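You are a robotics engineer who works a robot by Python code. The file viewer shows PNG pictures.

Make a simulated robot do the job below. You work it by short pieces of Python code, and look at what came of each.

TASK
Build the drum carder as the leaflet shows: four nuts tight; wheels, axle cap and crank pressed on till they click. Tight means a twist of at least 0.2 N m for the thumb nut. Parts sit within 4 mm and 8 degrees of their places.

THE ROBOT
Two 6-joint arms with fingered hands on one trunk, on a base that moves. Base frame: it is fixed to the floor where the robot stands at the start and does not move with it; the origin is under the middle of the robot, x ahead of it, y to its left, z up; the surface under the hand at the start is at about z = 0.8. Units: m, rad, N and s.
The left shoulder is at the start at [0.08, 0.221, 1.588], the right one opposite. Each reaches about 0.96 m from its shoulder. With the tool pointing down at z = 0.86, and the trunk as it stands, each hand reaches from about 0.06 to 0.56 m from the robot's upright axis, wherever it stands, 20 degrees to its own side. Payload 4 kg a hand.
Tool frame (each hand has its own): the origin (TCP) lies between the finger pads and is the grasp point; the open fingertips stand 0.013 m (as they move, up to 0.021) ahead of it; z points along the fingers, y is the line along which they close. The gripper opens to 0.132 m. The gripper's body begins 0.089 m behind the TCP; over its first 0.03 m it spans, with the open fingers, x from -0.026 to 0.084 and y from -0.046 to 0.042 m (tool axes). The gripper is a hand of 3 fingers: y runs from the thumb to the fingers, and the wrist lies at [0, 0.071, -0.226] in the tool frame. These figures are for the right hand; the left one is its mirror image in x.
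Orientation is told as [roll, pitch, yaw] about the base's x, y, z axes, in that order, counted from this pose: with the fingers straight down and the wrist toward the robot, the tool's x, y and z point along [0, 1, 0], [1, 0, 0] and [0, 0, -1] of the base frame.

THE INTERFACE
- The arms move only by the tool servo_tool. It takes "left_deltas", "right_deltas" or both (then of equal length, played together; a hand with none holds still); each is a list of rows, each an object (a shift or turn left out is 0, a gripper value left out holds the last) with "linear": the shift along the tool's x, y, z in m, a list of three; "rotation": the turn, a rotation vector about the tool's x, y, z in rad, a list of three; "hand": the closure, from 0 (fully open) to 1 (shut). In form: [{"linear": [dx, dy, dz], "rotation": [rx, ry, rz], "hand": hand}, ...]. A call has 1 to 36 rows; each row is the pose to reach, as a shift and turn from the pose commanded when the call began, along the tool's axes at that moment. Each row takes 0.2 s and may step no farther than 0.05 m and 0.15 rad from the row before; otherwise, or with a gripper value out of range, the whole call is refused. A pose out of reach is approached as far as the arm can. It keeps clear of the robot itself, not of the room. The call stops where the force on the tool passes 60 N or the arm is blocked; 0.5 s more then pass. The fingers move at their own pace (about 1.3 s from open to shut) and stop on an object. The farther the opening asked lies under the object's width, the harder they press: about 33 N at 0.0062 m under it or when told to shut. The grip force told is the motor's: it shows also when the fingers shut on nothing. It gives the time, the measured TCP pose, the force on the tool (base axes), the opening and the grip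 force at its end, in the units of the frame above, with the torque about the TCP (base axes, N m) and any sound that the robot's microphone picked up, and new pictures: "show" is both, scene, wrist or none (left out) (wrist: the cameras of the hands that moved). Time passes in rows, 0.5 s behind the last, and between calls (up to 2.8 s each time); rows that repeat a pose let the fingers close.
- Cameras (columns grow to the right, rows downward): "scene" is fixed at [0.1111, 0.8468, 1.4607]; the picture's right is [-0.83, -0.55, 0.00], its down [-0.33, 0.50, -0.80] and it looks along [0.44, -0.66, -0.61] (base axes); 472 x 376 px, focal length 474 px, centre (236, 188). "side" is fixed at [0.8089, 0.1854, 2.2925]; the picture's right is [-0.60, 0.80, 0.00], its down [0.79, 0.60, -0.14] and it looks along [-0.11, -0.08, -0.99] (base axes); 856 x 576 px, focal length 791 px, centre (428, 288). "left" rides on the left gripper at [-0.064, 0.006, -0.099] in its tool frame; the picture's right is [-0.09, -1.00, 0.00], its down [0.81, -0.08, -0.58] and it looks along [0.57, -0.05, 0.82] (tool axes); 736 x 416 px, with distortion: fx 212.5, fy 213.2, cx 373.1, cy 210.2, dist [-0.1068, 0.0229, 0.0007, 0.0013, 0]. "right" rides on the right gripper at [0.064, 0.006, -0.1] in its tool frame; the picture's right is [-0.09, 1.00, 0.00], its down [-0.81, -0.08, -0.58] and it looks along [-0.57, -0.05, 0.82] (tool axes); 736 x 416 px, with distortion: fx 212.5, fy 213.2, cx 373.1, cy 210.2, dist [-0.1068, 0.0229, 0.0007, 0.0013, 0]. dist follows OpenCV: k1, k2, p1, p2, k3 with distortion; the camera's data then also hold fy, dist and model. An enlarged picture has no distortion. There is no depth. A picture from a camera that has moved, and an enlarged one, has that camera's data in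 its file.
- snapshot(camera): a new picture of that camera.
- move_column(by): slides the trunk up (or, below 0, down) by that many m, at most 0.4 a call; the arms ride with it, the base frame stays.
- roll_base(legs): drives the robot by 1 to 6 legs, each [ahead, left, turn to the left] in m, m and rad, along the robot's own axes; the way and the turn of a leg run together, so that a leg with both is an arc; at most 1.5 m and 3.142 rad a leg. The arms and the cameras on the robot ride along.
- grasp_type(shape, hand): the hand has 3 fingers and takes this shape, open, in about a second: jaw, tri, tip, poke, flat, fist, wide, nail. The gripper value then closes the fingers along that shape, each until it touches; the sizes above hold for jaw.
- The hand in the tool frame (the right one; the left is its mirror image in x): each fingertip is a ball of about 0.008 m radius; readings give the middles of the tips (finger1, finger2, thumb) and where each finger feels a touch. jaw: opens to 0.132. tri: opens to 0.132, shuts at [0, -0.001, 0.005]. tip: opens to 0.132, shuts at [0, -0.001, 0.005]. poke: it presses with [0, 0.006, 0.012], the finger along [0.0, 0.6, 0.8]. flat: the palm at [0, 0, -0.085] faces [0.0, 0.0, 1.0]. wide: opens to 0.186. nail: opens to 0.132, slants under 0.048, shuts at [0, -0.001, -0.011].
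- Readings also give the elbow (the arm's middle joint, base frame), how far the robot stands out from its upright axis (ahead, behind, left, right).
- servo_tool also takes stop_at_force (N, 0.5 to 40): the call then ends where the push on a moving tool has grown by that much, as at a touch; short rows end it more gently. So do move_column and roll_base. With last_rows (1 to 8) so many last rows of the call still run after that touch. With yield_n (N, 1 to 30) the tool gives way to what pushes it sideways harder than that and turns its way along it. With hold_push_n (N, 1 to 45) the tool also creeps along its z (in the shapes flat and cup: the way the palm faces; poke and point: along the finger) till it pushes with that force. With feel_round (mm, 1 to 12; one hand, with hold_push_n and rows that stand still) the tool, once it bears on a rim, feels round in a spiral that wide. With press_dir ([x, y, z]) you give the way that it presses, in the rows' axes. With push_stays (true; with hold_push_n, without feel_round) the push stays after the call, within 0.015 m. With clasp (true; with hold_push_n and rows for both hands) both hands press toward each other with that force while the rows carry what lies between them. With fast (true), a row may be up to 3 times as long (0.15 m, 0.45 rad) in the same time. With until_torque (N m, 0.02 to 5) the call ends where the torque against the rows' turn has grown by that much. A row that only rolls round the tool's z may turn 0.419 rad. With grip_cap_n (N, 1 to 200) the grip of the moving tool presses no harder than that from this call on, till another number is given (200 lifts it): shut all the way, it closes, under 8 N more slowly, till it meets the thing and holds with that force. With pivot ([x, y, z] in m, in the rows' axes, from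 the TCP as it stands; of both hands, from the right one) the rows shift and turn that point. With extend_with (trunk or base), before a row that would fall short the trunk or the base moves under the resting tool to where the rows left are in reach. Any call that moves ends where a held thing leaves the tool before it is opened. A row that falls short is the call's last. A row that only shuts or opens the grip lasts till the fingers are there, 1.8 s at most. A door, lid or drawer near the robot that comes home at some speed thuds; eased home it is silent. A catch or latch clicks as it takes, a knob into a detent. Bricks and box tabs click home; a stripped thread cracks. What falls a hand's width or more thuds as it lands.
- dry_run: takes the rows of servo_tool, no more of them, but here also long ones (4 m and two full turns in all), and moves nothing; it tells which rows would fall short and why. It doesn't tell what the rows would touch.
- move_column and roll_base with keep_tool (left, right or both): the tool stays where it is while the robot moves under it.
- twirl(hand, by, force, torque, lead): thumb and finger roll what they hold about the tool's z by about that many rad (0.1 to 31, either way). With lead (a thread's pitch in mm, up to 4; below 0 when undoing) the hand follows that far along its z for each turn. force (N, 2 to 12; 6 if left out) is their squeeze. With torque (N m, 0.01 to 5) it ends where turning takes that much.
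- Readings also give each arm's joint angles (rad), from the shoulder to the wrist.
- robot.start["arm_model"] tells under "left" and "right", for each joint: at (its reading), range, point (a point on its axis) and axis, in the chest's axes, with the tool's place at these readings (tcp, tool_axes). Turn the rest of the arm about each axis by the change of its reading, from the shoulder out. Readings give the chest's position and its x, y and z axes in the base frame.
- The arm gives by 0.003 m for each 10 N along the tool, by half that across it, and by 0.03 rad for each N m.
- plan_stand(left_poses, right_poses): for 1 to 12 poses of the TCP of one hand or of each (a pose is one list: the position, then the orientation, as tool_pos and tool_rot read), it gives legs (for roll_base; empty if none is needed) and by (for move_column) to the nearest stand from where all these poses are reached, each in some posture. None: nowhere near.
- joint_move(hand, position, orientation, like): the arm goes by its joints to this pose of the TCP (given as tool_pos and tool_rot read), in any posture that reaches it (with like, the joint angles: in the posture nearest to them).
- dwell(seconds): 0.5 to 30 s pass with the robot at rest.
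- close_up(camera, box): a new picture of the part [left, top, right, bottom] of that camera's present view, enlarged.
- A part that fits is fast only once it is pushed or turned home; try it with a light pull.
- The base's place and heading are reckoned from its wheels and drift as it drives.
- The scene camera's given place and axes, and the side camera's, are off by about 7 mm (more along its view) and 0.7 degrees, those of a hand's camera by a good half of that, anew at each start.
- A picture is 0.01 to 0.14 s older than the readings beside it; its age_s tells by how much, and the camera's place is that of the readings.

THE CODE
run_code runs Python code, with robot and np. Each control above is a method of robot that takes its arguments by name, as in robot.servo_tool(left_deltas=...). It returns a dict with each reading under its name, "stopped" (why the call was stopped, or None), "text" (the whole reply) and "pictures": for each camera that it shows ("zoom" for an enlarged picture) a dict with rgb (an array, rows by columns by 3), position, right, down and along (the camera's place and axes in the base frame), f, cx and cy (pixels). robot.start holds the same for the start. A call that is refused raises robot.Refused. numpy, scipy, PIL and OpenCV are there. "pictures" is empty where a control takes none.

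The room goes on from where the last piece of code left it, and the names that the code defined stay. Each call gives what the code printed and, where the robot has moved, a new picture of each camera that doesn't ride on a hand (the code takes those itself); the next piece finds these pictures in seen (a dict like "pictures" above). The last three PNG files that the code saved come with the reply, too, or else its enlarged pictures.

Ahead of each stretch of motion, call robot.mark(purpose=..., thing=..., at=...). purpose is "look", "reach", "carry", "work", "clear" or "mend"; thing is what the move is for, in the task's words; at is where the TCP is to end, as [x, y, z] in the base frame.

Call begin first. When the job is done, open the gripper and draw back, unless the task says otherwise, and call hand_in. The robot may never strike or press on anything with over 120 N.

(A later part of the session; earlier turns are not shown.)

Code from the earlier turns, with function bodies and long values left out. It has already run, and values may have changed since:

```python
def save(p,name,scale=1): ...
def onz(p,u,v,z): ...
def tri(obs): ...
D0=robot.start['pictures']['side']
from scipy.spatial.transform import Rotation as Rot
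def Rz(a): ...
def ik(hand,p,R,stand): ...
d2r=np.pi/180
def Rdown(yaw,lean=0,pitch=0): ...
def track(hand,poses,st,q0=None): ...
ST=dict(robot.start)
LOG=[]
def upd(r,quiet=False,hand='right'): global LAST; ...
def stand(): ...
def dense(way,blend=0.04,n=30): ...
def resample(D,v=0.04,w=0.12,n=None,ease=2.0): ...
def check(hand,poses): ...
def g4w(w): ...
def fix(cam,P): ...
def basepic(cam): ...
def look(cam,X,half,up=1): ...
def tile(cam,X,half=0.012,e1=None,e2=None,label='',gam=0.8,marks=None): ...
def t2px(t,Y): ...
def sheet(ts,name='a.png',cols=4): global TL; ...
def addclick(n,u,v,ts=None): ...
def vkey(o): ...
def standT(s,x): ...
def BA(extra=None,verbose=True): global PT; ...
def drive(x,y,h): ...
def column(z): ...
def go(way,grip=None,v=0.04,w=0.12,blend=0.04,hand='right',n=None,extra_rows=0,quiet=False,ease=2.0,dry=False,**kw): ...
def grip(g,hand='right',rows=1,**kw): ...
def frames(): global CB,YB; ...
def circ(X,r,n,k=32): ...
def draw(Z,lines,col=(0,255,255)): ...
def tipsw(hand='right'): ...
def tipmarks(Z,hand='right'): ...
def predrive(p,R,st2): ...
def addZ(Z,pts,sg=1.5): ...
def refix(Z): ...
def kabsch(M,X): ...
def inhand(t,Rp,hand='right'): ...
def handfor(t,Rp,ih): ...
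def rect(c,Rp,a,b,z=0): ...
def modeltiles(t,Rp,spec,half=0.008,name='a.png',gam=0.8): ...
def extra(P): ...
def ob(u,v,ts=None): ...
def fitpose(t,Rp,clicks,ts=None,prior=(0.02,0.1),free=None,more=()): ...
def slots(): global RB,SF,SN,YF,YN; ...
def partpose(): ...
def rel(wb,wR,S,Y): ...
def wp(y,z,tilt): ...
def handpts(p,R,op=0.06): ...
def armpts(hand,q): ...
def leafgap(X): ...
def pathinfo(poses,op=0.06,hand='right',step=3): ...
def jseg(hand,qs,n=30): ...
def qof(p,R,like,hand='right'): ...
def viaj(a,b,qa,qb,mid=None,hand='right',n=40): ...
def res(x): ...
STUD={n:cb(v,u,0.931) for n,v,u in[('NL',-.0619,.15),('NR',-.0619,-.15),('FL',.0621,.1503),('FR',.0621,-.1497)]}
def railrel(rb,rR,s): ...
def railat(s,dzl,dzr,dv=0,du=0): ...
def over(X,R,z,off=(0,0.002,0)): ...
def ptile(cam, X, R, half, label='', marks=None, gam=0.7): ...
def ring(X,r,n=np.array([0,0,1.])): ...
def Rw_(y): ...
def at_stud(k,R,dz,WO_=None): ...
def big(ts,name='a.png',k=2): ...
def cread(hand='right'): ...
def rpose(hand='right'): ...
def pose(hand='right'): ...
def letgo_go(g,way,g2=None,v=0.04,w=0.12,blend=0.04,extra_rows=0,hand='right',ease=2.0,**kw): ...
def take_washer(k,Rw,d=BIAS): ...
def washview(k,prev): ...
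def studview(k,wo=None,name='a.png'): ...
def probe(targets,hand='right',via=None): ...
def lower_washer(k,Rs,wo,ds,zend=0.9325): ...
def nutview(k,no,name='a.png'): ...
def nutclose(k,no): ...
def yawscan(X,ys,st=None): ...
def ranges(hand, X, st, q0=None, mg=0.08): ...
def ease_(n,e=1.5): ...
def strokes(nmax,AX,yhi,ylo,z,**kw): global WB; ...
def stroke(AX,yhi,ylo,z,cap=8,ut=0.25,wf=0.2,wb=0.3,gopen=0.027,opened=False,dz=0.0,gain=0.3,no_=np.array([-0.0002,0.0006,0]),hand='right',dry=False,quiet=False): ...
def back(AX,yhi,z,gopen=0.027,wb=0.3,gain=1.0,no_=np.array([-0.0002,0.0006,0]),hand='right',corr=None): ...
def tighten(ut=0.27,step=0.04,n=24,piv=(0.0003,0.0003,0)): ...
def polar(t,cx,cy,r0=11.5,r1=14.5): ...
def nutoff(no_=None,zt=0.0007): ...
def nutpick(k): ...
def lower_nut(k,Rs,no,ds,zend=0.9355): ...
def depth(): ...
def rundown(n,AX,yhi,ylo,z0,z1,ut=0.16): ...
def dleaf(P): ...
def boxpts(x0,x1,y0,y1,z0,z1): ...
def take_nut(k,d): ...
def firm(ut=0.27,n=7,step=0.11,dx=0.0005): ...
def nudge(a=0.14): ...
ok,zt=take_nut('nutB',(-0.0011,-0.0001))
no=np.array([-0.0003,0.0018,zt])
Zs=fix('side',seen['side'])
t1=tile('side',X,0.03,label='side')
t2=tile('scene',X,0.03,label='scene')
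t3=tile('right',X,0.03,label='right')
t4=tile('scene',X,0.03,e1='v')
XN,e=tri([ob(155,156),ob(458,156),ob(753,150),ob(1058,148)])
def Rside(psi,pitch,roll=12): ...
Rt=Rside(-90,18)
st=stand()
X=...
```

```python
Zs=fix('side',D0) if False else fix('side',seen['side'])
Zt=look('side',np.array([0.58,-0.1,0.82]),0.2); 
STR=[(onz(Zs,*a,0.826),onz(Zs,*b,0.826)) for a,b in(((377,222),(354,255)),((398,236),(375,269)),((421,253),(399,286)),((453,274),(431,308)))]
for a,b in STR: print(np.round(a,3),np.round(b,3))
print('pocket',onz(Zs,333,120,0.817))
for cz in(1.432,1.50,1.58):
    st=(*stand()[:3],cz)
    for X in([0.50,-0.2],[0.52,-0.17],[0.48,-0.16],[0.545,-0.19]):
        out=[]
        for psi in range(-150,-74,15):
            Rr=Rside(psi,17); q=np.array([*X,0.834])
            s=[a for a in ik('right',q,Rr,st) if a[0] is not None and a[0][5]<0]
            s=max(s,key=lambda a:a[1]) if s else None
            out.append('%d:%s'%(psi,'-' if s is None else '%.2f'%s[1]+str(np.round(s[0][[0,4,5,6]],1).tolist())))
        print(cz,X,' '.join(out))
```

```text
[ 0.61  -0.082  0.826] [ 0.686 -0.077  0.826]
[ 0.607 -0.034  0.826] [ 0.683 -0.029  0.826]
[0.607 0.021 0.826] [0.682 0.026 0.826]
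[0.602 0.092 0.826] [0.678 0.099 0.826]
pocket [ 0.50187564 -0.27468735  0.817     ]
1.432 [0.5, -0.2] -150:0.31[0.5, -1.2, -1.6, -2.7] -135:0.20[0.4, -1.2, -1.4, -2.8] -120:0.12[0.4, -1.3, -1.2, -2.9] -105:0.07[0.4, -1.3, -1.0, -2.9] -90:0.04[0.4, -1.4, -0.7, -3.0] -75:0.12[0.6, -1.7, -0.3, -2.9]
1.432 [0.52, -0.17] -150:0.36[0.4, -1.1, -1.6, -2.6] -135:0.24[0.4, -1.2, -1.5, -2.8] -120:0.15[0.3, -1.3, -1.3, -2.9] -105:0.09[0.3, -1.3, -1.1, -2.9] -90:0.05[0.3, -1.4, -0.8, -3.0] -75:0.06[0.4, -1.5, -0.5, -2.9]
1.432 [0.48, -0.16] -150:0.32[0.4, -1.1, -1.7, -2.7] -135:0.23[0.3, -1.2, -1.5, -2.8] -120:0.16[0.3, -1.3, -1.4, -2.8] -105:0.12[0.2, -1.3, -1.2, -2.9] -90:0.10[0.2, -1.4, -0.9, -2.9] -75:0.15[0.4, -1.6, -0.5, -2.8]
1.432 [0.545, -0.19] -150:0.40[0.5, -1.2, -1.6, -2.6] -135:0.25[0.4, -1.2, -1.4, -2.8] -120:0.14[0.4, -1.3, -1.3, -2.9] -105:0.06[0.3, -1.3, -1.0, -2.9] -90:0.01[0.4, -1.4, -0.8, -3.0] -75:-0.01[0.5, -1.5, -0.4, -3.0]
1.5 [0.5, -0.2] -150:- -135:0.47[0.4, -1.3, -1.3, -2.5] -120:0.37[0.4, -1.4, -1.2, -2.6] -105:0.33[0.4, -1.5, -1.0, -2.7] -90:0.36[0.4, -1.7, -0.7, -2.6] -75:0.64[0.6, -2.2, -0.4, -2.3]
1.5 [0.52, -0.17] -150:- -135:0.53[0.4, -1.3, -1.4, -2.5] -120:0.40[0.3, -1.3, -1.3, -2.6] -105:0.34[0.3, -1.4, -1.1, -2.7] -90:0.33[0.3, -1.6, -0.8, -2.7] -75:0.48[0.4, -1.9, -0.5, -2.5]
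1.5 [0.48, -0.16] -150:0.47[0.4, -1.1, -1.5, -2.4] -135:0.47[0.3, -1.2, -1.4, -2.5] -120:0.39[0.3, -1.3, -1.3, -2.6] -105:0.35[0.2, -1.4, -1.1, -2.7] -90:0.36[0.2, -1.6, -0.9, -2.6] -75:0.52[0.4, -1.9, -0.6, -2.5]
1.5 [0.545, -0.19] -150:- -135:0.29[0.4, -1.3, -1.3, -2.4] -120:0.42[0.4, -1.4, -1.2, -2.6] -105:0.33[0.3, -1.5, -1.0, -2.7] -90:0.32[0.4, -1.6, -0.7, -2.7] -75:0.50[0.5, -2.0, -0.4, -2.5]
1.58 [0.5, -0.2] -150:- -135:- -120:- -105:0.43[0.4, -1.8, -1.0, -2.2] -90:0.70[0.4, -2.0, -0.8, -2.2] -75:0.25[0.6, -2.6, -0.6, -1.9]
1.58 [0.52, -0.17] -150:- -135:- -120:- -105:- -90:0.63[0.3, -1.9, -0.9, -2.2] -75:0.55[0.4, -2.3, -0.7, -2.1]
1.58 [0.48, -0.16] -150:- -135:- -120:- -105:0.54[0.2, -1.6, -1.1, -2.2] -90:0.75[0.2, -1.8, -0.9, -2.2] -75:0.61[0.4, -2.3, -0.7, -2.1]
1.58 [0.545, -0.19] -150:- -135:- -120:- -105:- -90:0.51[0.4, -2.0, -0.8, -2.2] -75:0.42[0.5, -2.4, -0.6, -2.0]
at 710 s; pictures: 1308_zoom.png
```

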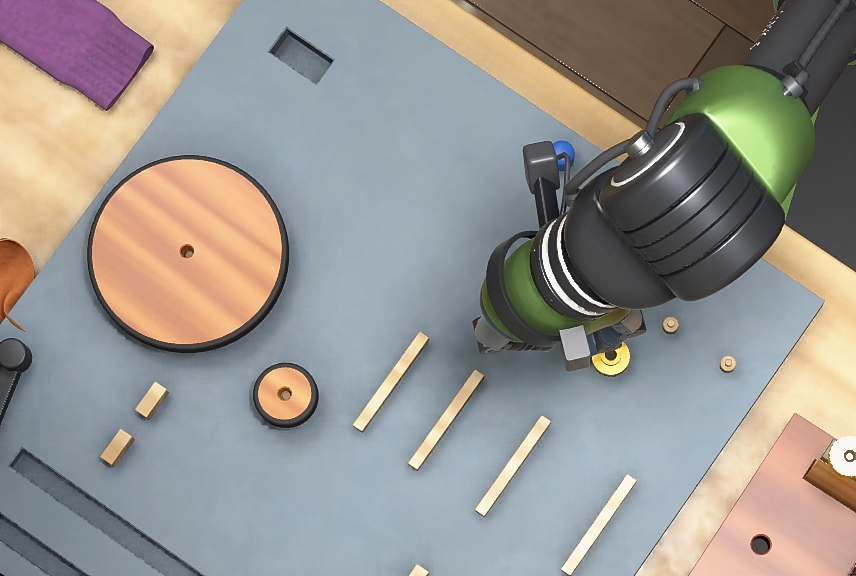

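```python
Rn=Rw_(125); pg=XN-Rn@np.array([-0.0003,0.0015,0]); pg[2]=0.8335
robot.mark(purpose='mend',thing='thumb nut',at=[float(x) for x in pg])
go([(pg+[0,0,0.05],Rn),(pg+[0,0,0.01],Rn)],grip=g4w(0.034),v=0.03,blend=0.03,ease=2)
p,R=pose(); X=XN-[0,0,0.004]
t1=ptile('right',X,R,0.02,'nut',marks=[ring(X,0.013),ring(XN,0.0067)]); t2=ptile('right',PT['W3'],R,0.01,'peg',marks=[ring(PT['W3'],0.002)]); big([t1,t2]); print(R.T@(XN-p))
```

```text
IK: lim margin 0.33, maxstep 0.13, end q [ 0.15 -0.27  0.    1.97 -0.64 -1.43 -1.96] min|q6| 1.43
t 712.1 stopped None | pos [0.5425 0.03   0.8427] rpy [ 1.4000e-01 -5.0000e-02  1.2469e+02] F [0.4, -0.1, -0.2] T [-0.03, 0.01, -0.01] w 0.0337 gf 0.1 q [0.129, -0.265, 0.0, 1.972, -0.648, -1.44, -1.953]
   > right joints allow a turn about the tool's z of: [0.873, -0.873]
[-0.00078663  0.0002505   0.01238629]
at 712 s; pictures: scene, side, a.png
```

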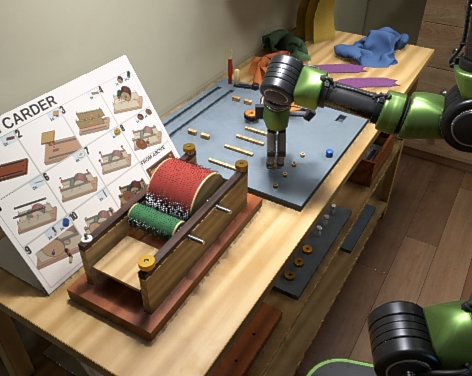

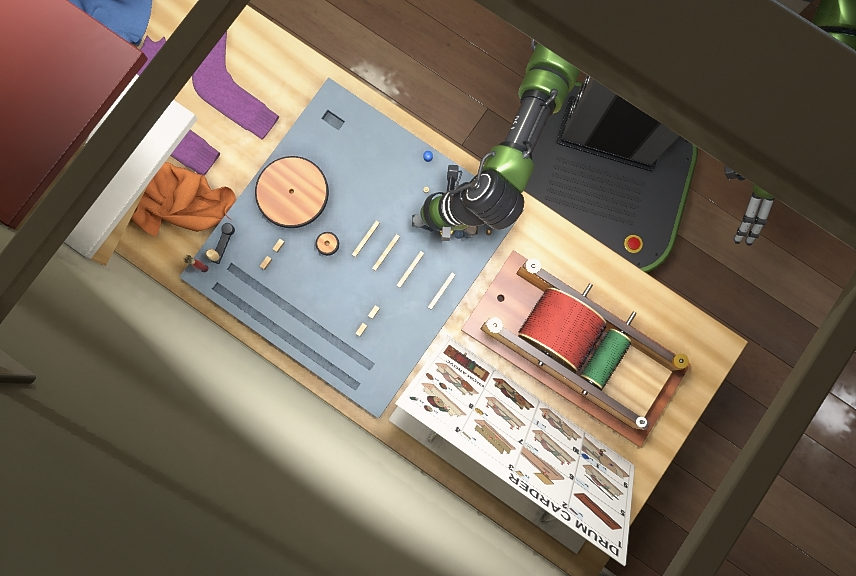

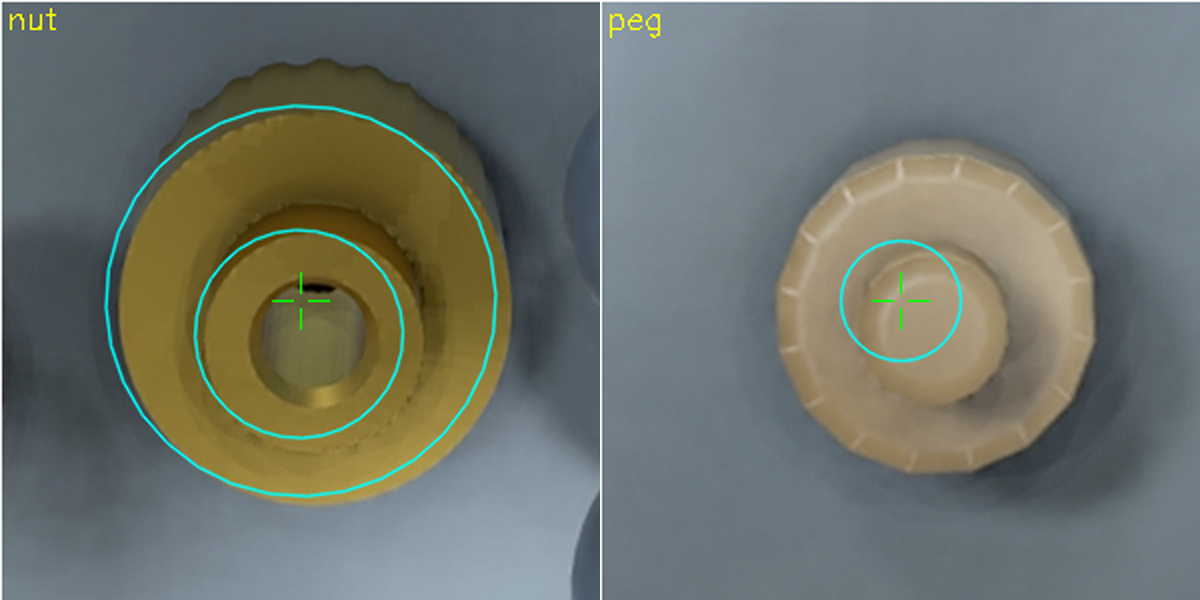

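```python
upd(robot.servo_tool(right_deltas=[{'linear':[-0.0011*min(1,(i+1)/2),-0.0003,0.003*(i+1)],'hand':g4w(0.028)} for i in range(3)]))
upd(robot.servo_tool(right_deltas=[{}]*5,hold_push_n=3))
upd(robot.servo_tool(right_deltas=[{'hand':1.0}]*3,hold_push_n=3,grip_cap_n=7)); print(ST['right_fingertips'])
p,R=pose(); X=XN-[0,0,0.004]
t1=ptile('right',X,R,0.02,'nut'); t2=tile('scene',X,0.03,e1='v'); big([t1,t2]); print(R.T@(XN-p))
```

```text
t 713.2 stopped None | pos [0.5436 0.0292 0.8339] rpy [  0.16  -0.   124.75] F [0.2, 0.3, 0.5] T [-0.01, 0.03, 0.02] w 0.0282 gf 0.2 q [0.131, -0.264, 0.0, 1.946, -0.649, -1.421, -1.939]
   > right joints allow a turn about the tool's z of: [0.873, -0.873]
t 714.4 stopped None | pos [0.5435 0.0303 0.8315] rpy [ 1.3000e-01 -4.0000e-02  1.2476e+02] F [-1.1, 0.3, 3.2] T [-0.01, -0.03, 0.04] w 0.0291 gf 0.1 q [0.129, -0.264, 0.0, 1.939, -0.648, -1.414, -1.934]
   > right_touch: [-, [-0.01, 0.0209, 0.0149], [0.0005, -0.0256, 0.014]]
   > right joints allow a turn about the tool's z of: [0.873, -0.873]
t 715.7 stopped None | pos [0.5435 0.0308 0.832 ] rpy [ 2.1000e-01 -2.0000e-02  1.2472e+02] F [0.3, -0.4, 1.8] T [0.03, 0.02, -0.04] w 0.0215 gf 6.9 q [0.127, -0.264, 0.0, 1.937, -0.651, -1.415, -1.932]
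   > right_touch: [[0.0093, 0.0131, 0.0077], [-0.0067, 0.0121, 0.0049], [0.0008, -0.0119, 0.0036]]
   > right joints allow a turn about the tool's z of: [0.873, -0.873]
[[0.0119, 0.0168, 0.0045], [-0.0117, 0.0161, 0.0051], [-0.0007, -0.0179, 0.0029]]
[0.00053145 0.00015139 0.00161417]
at 716 s; pictures: scene, side, a.png
```

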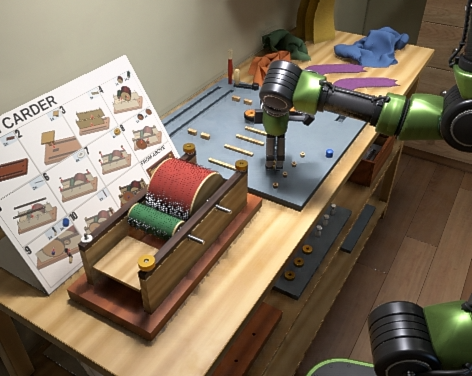

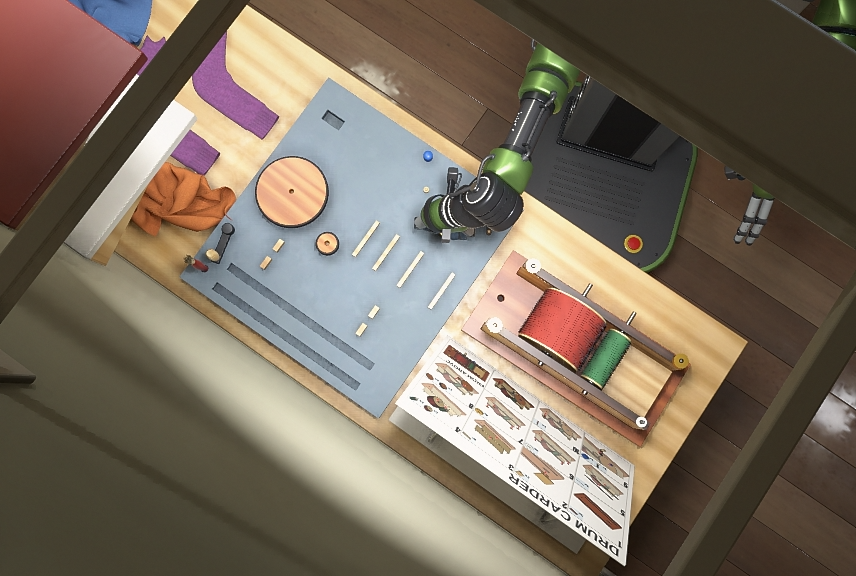

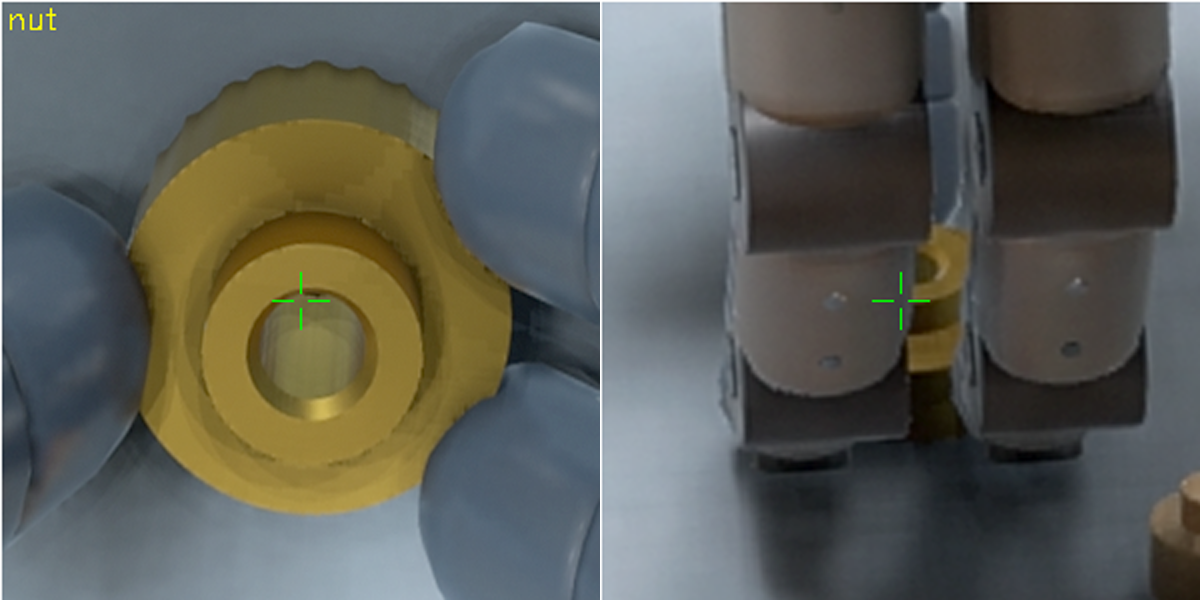

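```python
p,R=pose(); nb=np.array([-0.0006,0.001,0.0148])
ph=PT['W3']+R@np.array([-0.001,0.001,0])+[0,0,0.005]-R@nb
robot.mark(purpose='mend',thing='thumb nut',at=[float(ph[0]),float(ph[1]),0.841])
go([(p+[0,0,0.02],R),(ph,R)],v=0.01,blend=0.008,ease=1.5)
p,R=pose(); X=p+R@np.array([-0.0006,0.001,0.0056])
t1=ptile('right',X,R,0.02,'nut',marks=[ring(X,0.013,R[:,2]),ring(X-R[:,2]*0.004,0.007,R[:,2])]); t2=ptile('right',PT['W4'],R,0.01,'peg4',marks=[ring(PT['W4'],0.002)]); big([t1,t2]); print(R.T@(PT['W3']-p))
t3=tile('scene',PT['W3']+[0,0,0.005],0.025,e1='v',marks=[ring(X,0.013,R[:,2]),ring(PT['W3'],0.002)]); big([t3],'b.png')
```

```text
IK: lim margin 0.48, maxstep 0.03, end q [ 0.22 -0.4   0.    2.08 -0.63 -1.38 -2.02] min|q6| 1.38
t 718.0 stopped None | pos [5.021e-01 8.000e-04 8.465e-01] rpy [1.4000e-01 3.0000e-02 1.2467e+02] F [0.0, -0.2, -0.1] T [-0.01, 0.01, 0.0] w 0.0205 gf 7.3 q [0.211, -0.391, 0.0, 2.082, -0.627, -1.379, -2.011]
   > right_touch: [[0.0079, 0.0126, 0.0056], [-0.0073, 0.0121, 0.0048], [-0.0005, -0.0108, 0.0051]]
   > right joints allow a turn about the tool's z of: [0.873, -0.175]
[0.00016306 0.00103005 0.01721916]
at 718 s; pictures: scene, side, a.png, b.png
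```

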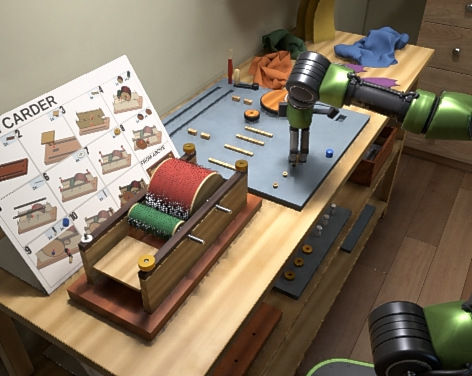

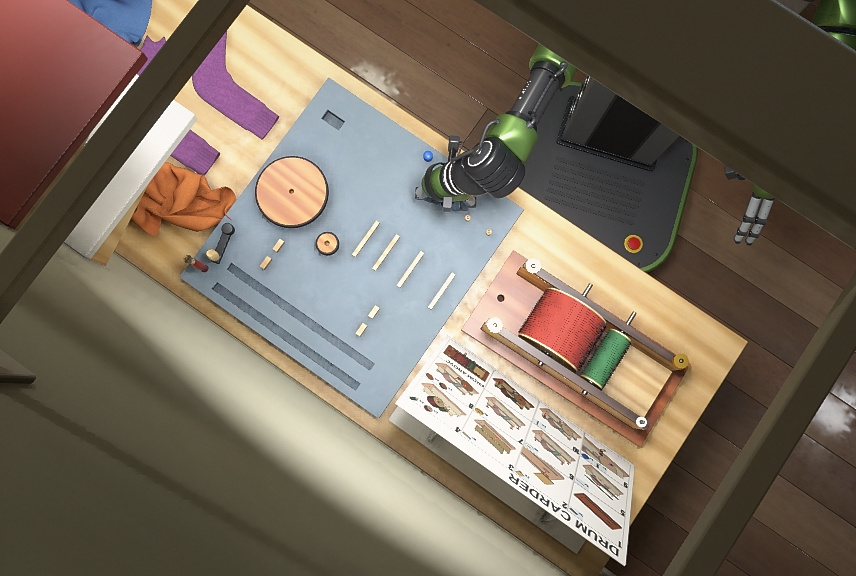

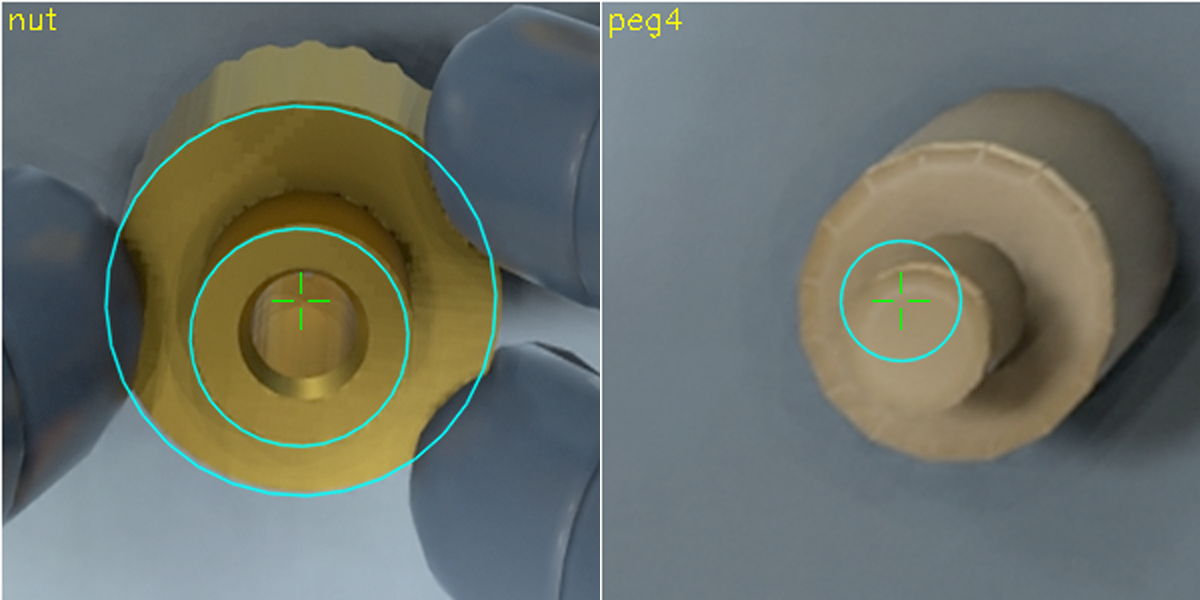

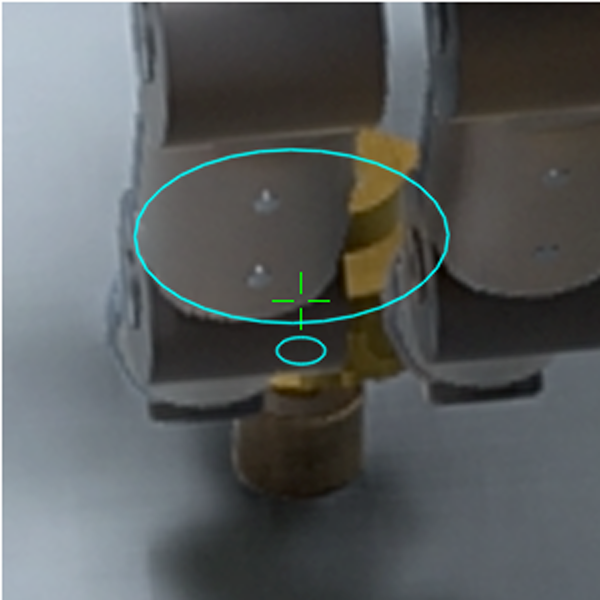

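```python
upd(robot.servo_tool(right_deltas=[{'linear':[-0.0006,0.0003,0.0016*(i+1)]} for i in range(5)],stop_at_force=1.5))
p,R=pose(); X=p+R@np.array([-0.0006,0.001,0.0056])
t1=ptile('right',X,R,0.02,'nut',marks=[ring(X,0.013,R[:,2]),ring(X-R[:,2]*0.004,0.007,R[:,2])])
t3=tile('scene',PT['W3']+[0,0,0.002],0.025,e1='v'); big([t1,t3]); print(R.T@(PT['W3']-p))
```

```text
t 719.5 stopped None | pos [0.5017 0.0012 0.8396] rpy [ 3.100e-01 -5.000e-02  1.247e+02] F [-0.9, 0.5, 0.0] T [0.02, 0.0, 0.0] w 0.0207 gf 6.3 q [0.208, -0.389, 0.0, 2.056, -0.632, -1.361, -1.993]
   > right_touch: [[0.0078, 0.0123, 0.0049], [-0.0069, 0.0118, 0.0056], [0.0, -0.0109, 0.0055]]
   > right joints allow a turn about the tool's z of: [0.873, -0.175]
[7.75743264e-05 5.00147357e-04 1.03229389e-02]
at 719 s; pictures: scene, side, a.png
```

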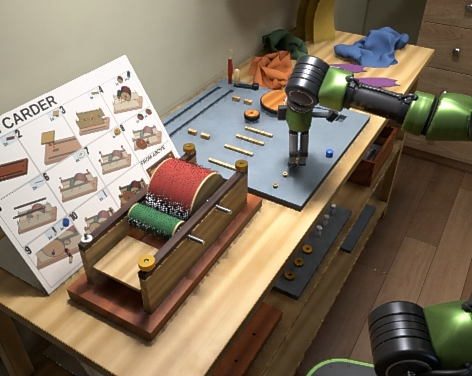

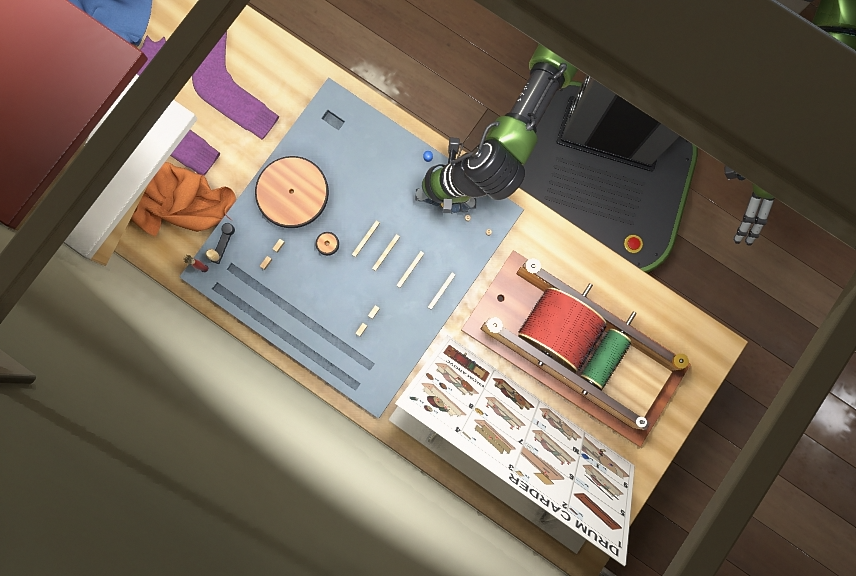

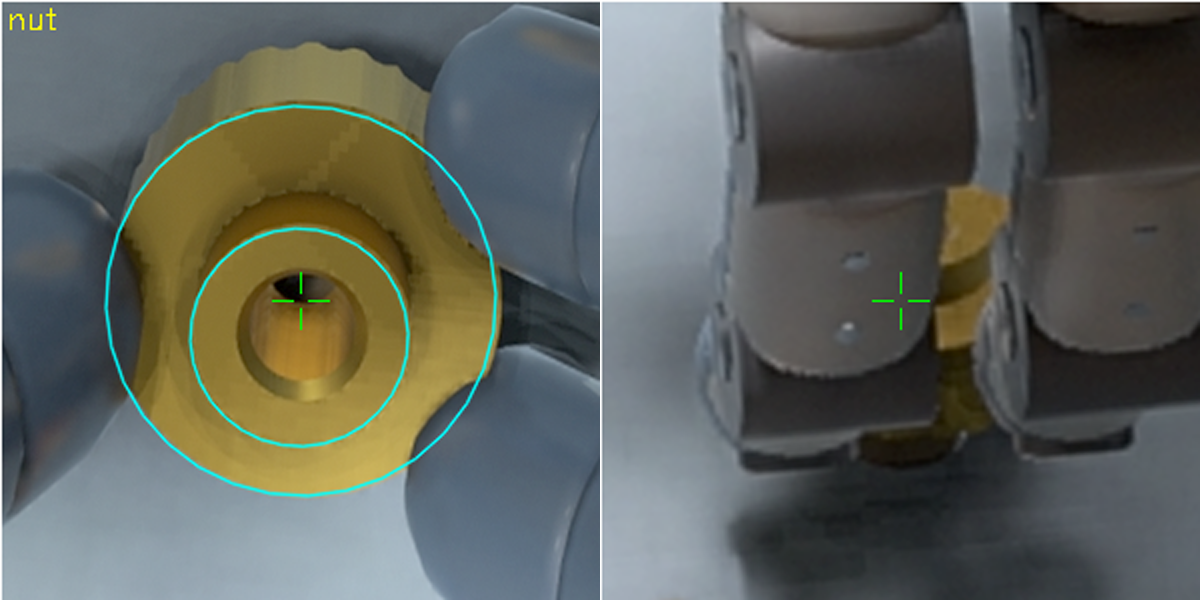

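```python
p0=np.array([0.5759,0.0084,0.9647]); R0=Rw_(140.72)
for uv in((560,330),(585,326),(590,364),(568,372)):
    print(np.round(R0.T@(onz(Zt,*uv,p0[2]+0.144)-p0),4))
def sph(c,r): 
    g=np.array([[np.cos(a)*np.cos(b),np.sin(a)*np.cos(b),np.sin(b)] for a in np.arange(0,6.28,0.3) for b in np.arange(-1.5,1.51,0.3)]); return np.array(c)+r*g
def cylx(x0,x1,y,z,r): return np.array([[x,y+r*np.cos(a),z+r*np.sin(a)] for x in(x0,x1) for a in np.arange(0,6.28,0.4)])
def handpts(yb=0.0175):
    return {'f2':np.vstack([sph([-0.012,yb,0.005],0.0085),boxpts(-0.018,-0.006,yb-0.003,yb+0.003,0.013,0.015),cylx(-0.021,-0.003,yb+0.014,-0.0153,0.0075),cylx(-0.022,-0.002,yb+0.026,-0.045,0.009)]),
     'f1':np.vstack([sph([0.012,yb,0.005],0.0085),boxpts(0.006,0.018,yb-0.003,yb+0.003,0.013,0.015),cylx(0.003,0.021,yb+0.014,-0.0153,0.0075)]),
     'th':np.vstack([sph([0,-yb,0.0035],0.0085),boxpts(-0.006,0.006,-yb-0.005,-yb,0.012,0.015),cylx(-0.009,0.009,-yb-0.012,-0.018,0.0075),cylx(-0.010,0.010,-yb-0.03,-0.045,0.009),cylx(-0.012,0.012,-0.05,-0.085,0.01)]),
     'palm':boxpts(-0.029,0.029,-0.046,0.046,-0.14,-0.089),'box':boxpts(-0.048,-0.029,-0.016,0.016,-0.144,-0.107)}
nc=np.array([-0.0003,0.0012,0.0045])
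for pitch in(17,19,21):
    for roll in(6,10,14):
        Rr=Rside(-120,pitch,roll); print(pitch,roll,{k:round(float((((v-nc)@Rr.T)[:,2]).min())*1e3,1) for k,v in handpts().items()},'open',{k:round(float((((v-nc)@Rr.T)[:,2]).min())*1e3,1) for k,v in handpts(0.025).items() if k in('f2','th')})
```

```text
[-0.0312 -0.0047 -0.144 ]
[-0.0322  0.0094 -0.144 ]
[-0.0538  0.0071 -0.144 ]
[-0.0554 -0.0058 -0.144 ]
17 6 {'f2': -18.6, 'f1': 4.3, 'th': -10.9, 'palm': -4.7, 'box': -14.5} open {'f2': -17.8, 'th': -11.6}
17 10 {'f2': -17.5, 'f1': 5.1, 'th': -12.4, 'palm': -7.5, 'box': -15.2} open {'f2': -16.3, 'th': -13.6}
17 14 {'f2': -16.4, 'f1': 5.9, 'th': -13.8, 'palm': -10.2, 'box': -15.6} open {'f2': -14.7, 'th': -15.6}
19 6 {'f2': -18.7, 'f1': 3.8, 'th': -11.1, 'palm': -1.2, 'box': -10.3} open {'f2': -18.0, 'th': -11.9}
19 10 {'f2': -17.7, 'f1': 4.6, 'th': -12.6, 'palm': -4.0, 'box': -10.9} open {'f2': -16.5, 'th': -13.8}
19 14 {'f2': -16.6, 'f1': 5.4, 'th': -14.1, 'palm': -6.7, 'box': -11.4} open {'f2': -14.9, 'th': -15.8}
21 6 {'f2': -18.9, 'f1': 3.4, 'th': -11.4, 'palm': 2.3, 'box': -6.0} open {'f2': -18.2, 'th': -12.1}
21 10 {'f2': -17.9, 'f1': 4.2, 'th': -12.8, 'palm': -0.5, 'box': -6.7} open {'f2': -16.7, 'th': -14.1}
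21 14 {'f2': -16.8, 'f1': 4.9, 'th': -14.3, 'palm': -3.2, 'box': -7.1} open {'f2': -15.1, 'th': -16.0}
at 719 s; pictures: none, as the robot has not moved
```

```python
p,R=pose(); C=p+R@np.array([-0.0005,0.0012,0]); C[2]=0.8313
Rl=Rdown(128*d2r,lean=-12*d2r); print(Rl.T@[0,0,-1]); pl=C-Rl@nc
XF=np.array([0.50,-0.185,0.8372]); Rf=Rside(-120,21,15); pf=XF-Rf@nc
wayF=[(pl+[0,0,0.035],Rl),(pf+[0,0.03,0.03],Rot.from_rotvec(Rot.from_matrix(Rf@Rl.T).as_rotvec()*0.85).as_matrix()@Rl),(pf+[0,0,0.012],Rf),(pf,Rf)]
D=resample(dense([(pl,Rl)]+wayF,[0.02,0.03,0.01]),0.02,0.1)
print(len(D),probe([(pl,Rl)]+D[::2]+[(pf-[0,0,0.005],Rf)])); check('right',[(pl,Rl)]+D)
allp=np.vstack(list(handpts().values())); print('lowest on the way',[round(float((q+allp@Rr.T)[:,2].min()),3) for q,Rr in D])
```

```text
[0.20791169 0.         0.9781476 ]
20 right hand would fall short: row 1, 2, 3, 4, 5, 6 (row 1: the arm would meet the robot's body; short by 0.002 m and 0.122 rad; another posture of the arm reaches the last pose; with extend_with the robot looks for a place from which the rows are in reach)
  IK: lim margin 0.01, maxstep 0.09, end q [ 0.36 -0.12  0.    1.44 -1.17 -1.26 -2.96] min|q6| 1.04
lowest on the way [0.822, 0.836, 0.851, 0.854, 0.854, 0.853, 0.852, 0.85, 0.849, 0.849, 0.848, 0.848, 0.847, 0.847, 0.847, 0.845, 0.842, 0.836, 0.825, 0.821]
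at 719 s; pictures: scene, side
```

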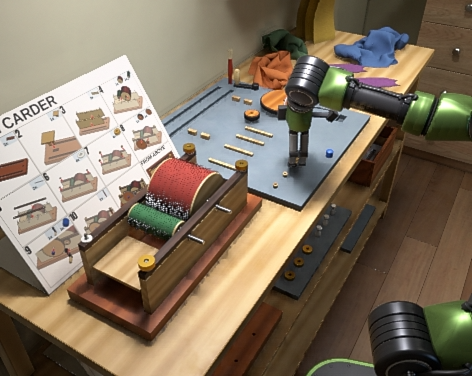

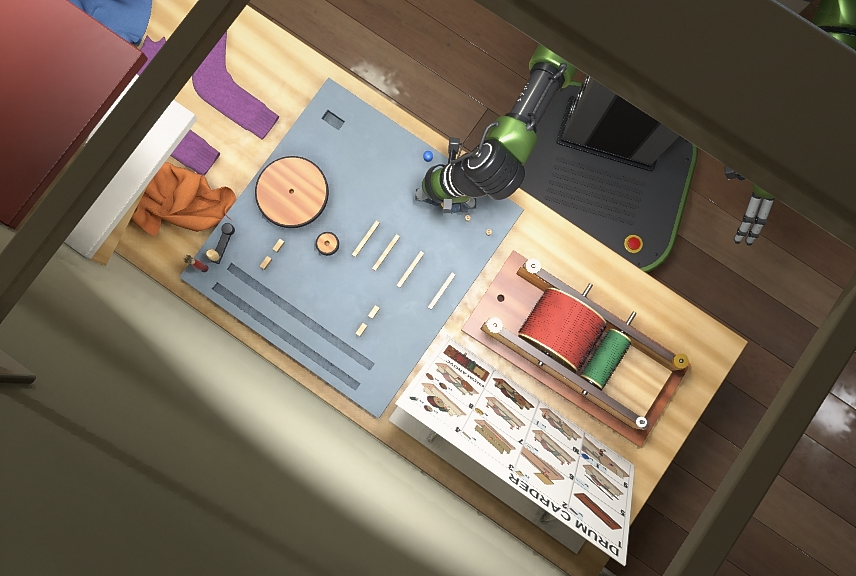

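```python
def plan(yl,psi,XF,pitch=21,roll=15,dz=0):
    Rl=Rdown(yl*d2r,lean=-12*d2r); pl=C-Rl@nc; Rf=Rside(psi,pitch,roll); pf=np.array(XF)-Rf@nc
    mid=Rot.from_rotvec(Rot.from_matrix(Rf@Rl.T).as_rotvec()*0.85).as_matrix()@Rl
    way=[(pl+[0,0,0.035],Rl),(pf+[0,0.03,0.03],mid),(pf+[0,0,0.012],Rf),(pf,Rf)]
    D=[(pl,Rl)]+resample(dense([(pl,Rl)]+way,[0.02,0.03,0.01]),0.02,0.1)
    m,Q=track('right',D,(*stand()[:3],stand()[3]+dz),ST['right_joint angles'])
    return Rl,pl,Rf,pf,way,m,probe([(q-[0,0,dz],r) for q,r in D[::2]+[D[-1]]])[:110]
for dz in(0,0.04):
  for yl in(100,110,118):
    for psi,XF in((-135,[0.49,-0.18,0.837]),(-145,[0.48,-0.18,0.837])):
        o=plan(yl,psi,XF,dz=dz); print(dz,yl,psi,round(o[5],2),o[6])
```

```text
0 100 -135 0.12 every row is in reach
0 100 -145 0.17 every row is in reach
0 110 -135 0.11 every row is in reach
0 110 -145 0.17 every row is in reach
0 118 -135 0.11 right hand would fall short: row 1, 2, 3, 4 (row 1: the arm would meet the robot's body; short by 0.001 m and 
0 118 -145 0.16 right hand would fall short: row 1, 2, 3, 4, 5, 6, 7 (row 1: the arm would meet the robot's body; short by 0.0
0.04 100 -135 0.23 every row is in reach
0.04 100 -145 0.29 every row is in reach
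0.04 110 -135 0.23 every row is in reach
0.04 110 -145 0.29 every row is in reach
0.04 118 -135 0.22 right hand would fall short: row 1, 2, 3, 4 (row 1: the arm would meet the robot's body; short by 0.01 m and 0
0.04 118 -145 0.28 right hand would fall short: row 1, 2, 3, 4, 5, 6, 7, 8, 9 (row 1: the arm would meet the robot's body; short
at 719 s; pictures: scene, side
```

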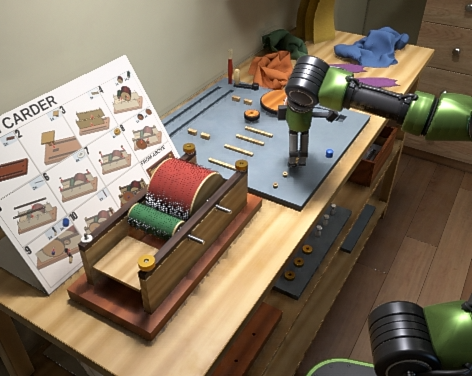

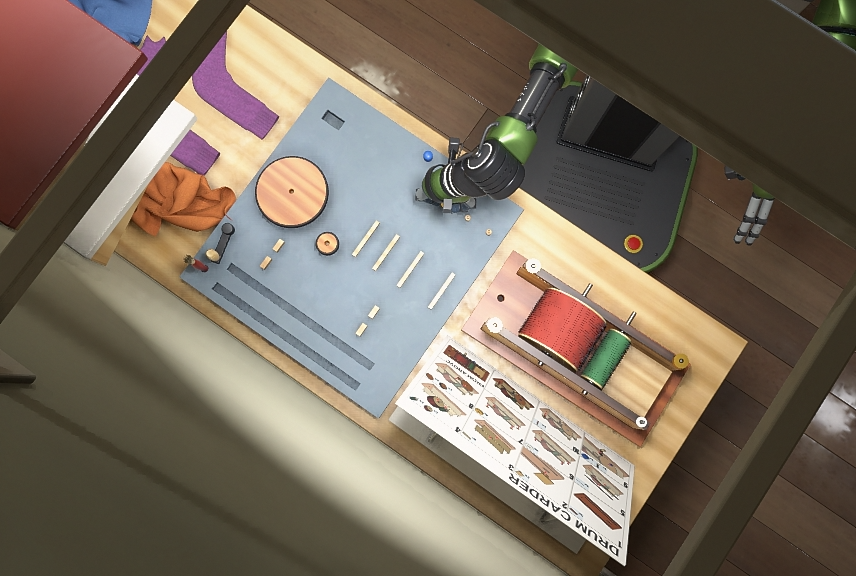

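```python
Rl,pl,Rf,pf,wayF,m,t=plan(108,-138,[0.498,-0.19,0.8372]); print(m,t)
if t.startswith('every'):
    grip(g4w(0.031))
    go([(pl,Rl)],v=0.005,w=0.08,ease=1,stop_at_force=4)
    p,R=pose(); print(R.T@(C-p),nc)
    t1=tile('right',np.array([*C[:2],0.835]),0.022,e1=np.array([R[0,1],R[1,1],0]),e2=np.cross([0,0,-1],np.array([R[0,1],R[1,1],0])),marks=[ring([*C[:2],0.835],0.013)]); t3=tile('scene',C,0.03,e1='v'); big([t1,t3])
```

```text
0.1209065240592202 every row is in reach
t 720.7 stopped None | pos [0.5017 0.0012 0.8395] rpy [ 3.000e-01 -5.000e-02  1.247e+02] F [0.9, 0.4, -0.1] T [0.0, -0.01, -0.01] w 0.0311 gf 0.1 q [0.208, -0.389, 0.0, 2.056, -0.632, -1.361, -1.993]
   > right joints allow a turn about the tool's z of: [0.873, -0.175]
   tips [[0.0123, 0.023, 0.0049], [-0.0114, 0.0229, 0.005], [0.0005, -0.0242, 0.0036]]
t 722.4 stopped None | pos [0.5006 0.0014 0.8363] rpy [-12.4    0.12 108.06] F [0.0, -0.1, 0.2] T [-0.04, -0.02, 0.01] w 0.0313 gf 0.1 q [0.213, -0.469, 0.0, 2.082, -0.675, -1.328, -1.593]
   > right joints allow a turn about the tool's z of: [1.047, -0.175]
[-7.84993290e-05  6.92552323e-04  5.16336214e-03] [-0.0003  0.0012  0.0045]
at 722 s; pictures: scene, side, a.png
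```

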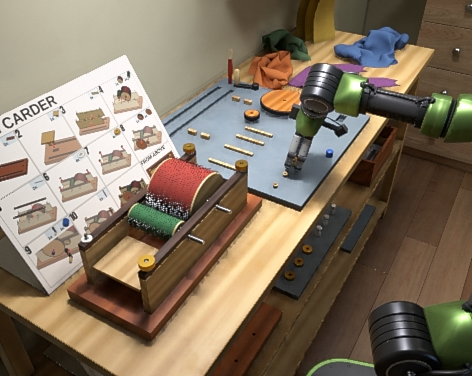

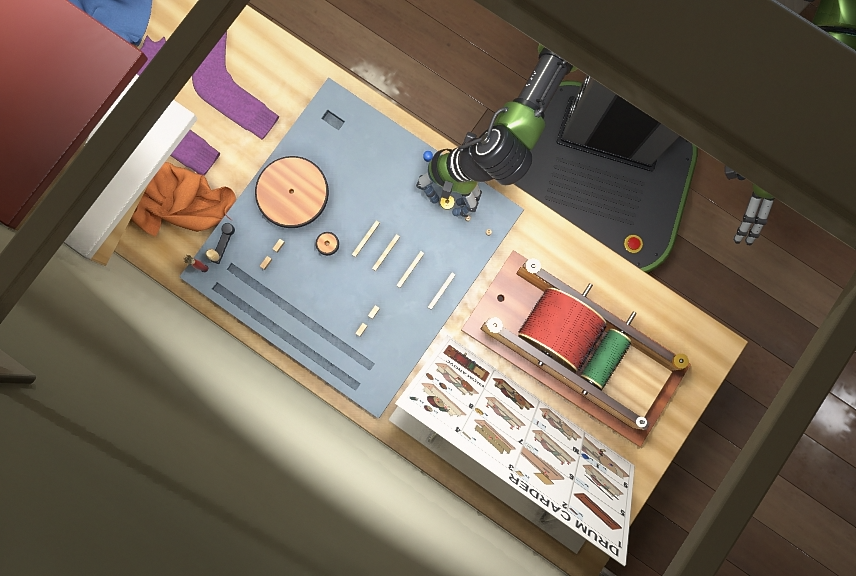

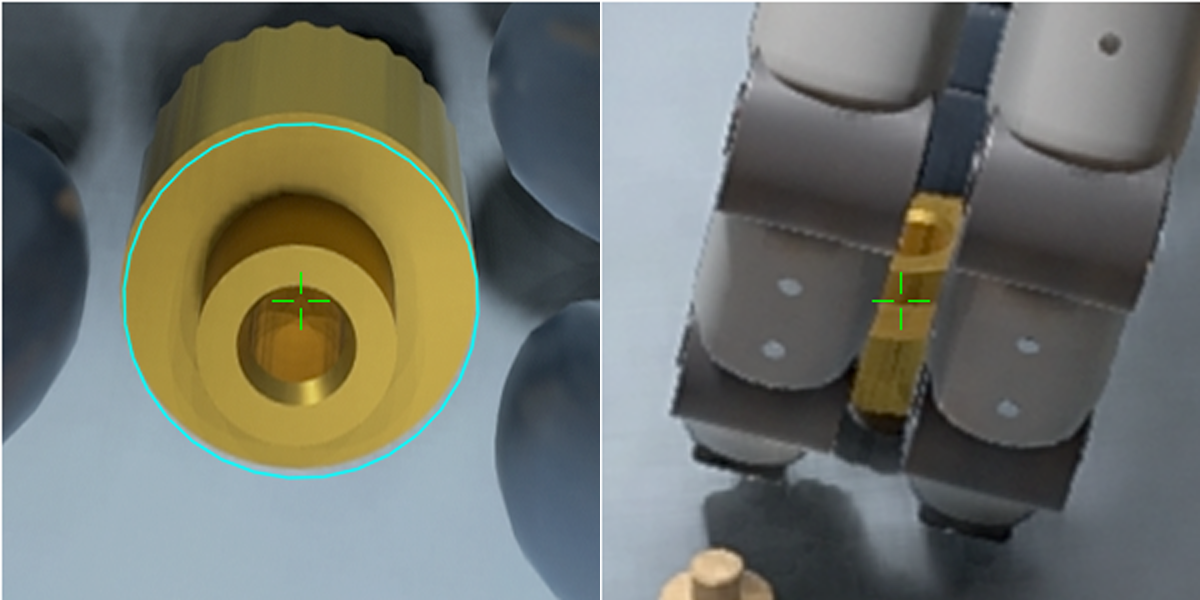

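```python
p,R=pose(); d=[float(x) for x in R.T@np.array([0,0,-0.0013])+[0.0003,-0.0003,0]]
upd(robot.servo_tool(right_deltas=[{'linear':d},{'linear':d},{'linear':d,'hand':g4w(0.015)},{'linear':d,'hand':g4w(0.015)}],grip_cap_n=10)); print(ST['right_fingertips'])
p,R=pose()
t1=tile('right',np.array([*C[:2],0.835]),0.022,e1=np.array([R[0,1],R[1,1],0]),e2=np.cross([0,0,-1],np.array([R[0,1],R[1,1],0])),marks=[ring([*C[:2],0.835],0.013),ring([*C[:2],0.839],0.007)]); t3=tile('scene',C,0.03,e1='v'); big([t1,t3])
```

```text
t 724.3 stopped None | pos [5.016e-01 8.000e-04 8.340e-01] rpy [-12.17   0.13 107.81] F [0.4, 0.2, 0.7] T [0.08, 0.0, -0.03] w 0.0216 gf 6.9 q [0.215, -0.468, 0.0, 2.079, -0.675, -1.325, -1.592]
   > right_touch: [[0.0098, 0.0138, 0.0093], [-0.0071, 0.0122, 0.0034], [0.0006, -0.0112, 0.0032]]
   > right joints allow a turn about the tool's z of: [1.047, -0.175]
[[0.0119, 0.0173, 0.0052], [-0.0127, 0.0166, 0.0042], [0.0002, -0.0175, 0.0026]]
at 724 s; pictures: scene, side, a.png
```

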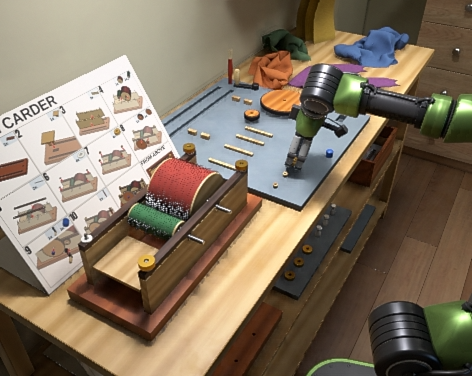

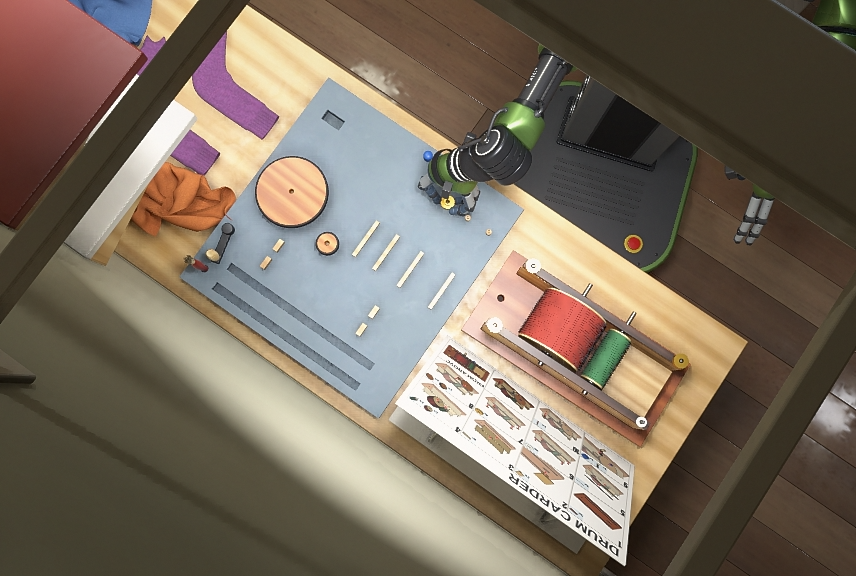

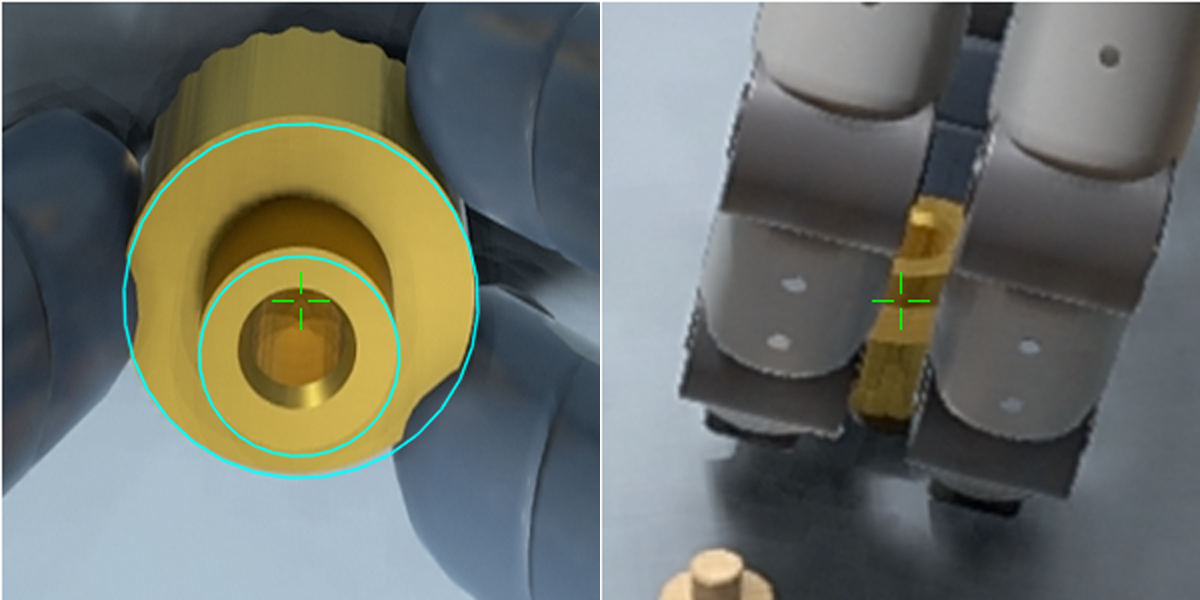

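```python
p,R=pose(); IHn=(R.T@(np.array([*C[:2],0.8297])-p),R.T@np.array([0,0,-1.])); print(IHn)
robot.mark(purpose='mend',thing='thumb nut',at=[float(x) for x in pf])
way=[(p+[0,0,0.035],R)]+wayF[1:2]+[(pf+[0,0,0.008],Rf)]
go(way,v=0.016,w=0.085,blend=[0.02,0.03],ease=2.5); print(ST['right_fingertips'])
p,R=pose(); Xn=p+R@IHn[0]; nb_=R@IHn[1]; print('nut',Xn,'axis',nb_,np.degrees(np.arccos(-nb_[2])))
t1=tile('right',Xn,0.025,e1=R[:,1],e2=-R[:,0],marks=[ring(Xn-nb_*0.0046,0.013,nb_),ring(Xn-nb_*0.0086,0.007,nb_)]); t3=tile('scene',Xn,0.04,e1='v'); big([t1,t3])
save(look('scene',Xn+[0.05,0.05,0.02],0.13,up=2)['rgb'],'b.png')
```

```text
(array([0.00056968, 0.00162448, 0.0042772 ]), array([0.21088103, 0.0022312 , 0.97750919]))
  IK: lim margin 0.12, maxstep 0.12, end q [ 0.44  0.04  0.    1.29 -1.14 -1.48 -2.88] min|q6| 1.32
t 729.4 stopped None | pos [ 0.5024 -0.1881  0.8465] rpy [ 68.09 -13.99 137.9 ] F [0.5, 0.2, 0.3] T [0.03, 0.01, 0.03] w 0.0217 gf 7.1 q [0.422, 0.044, 0.0, 1.304, -1.131, -1.478, -2.883]
   > right_touch: [[0.0084, 0.0126, 0.0049], [-0.007, 0.0121, 0.0028], [0.0001, -0.0114, 0.0032]]
   > right joints allow a turn about the tool's z of: [1.222, 0.0]
[[0.0119, 0.0173, 0.0052], [-0.0127, 0.0166, 0.0042], [0.0002, -0.0175, 0.0026]]
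nut [ 0.49819402 -0.19000761  0.84581443] axis [-0.69268492 -0.70244868 -0.16356482] 80.58612802632985
at 729 s; pictures: scene, side, a.png, b.png
```

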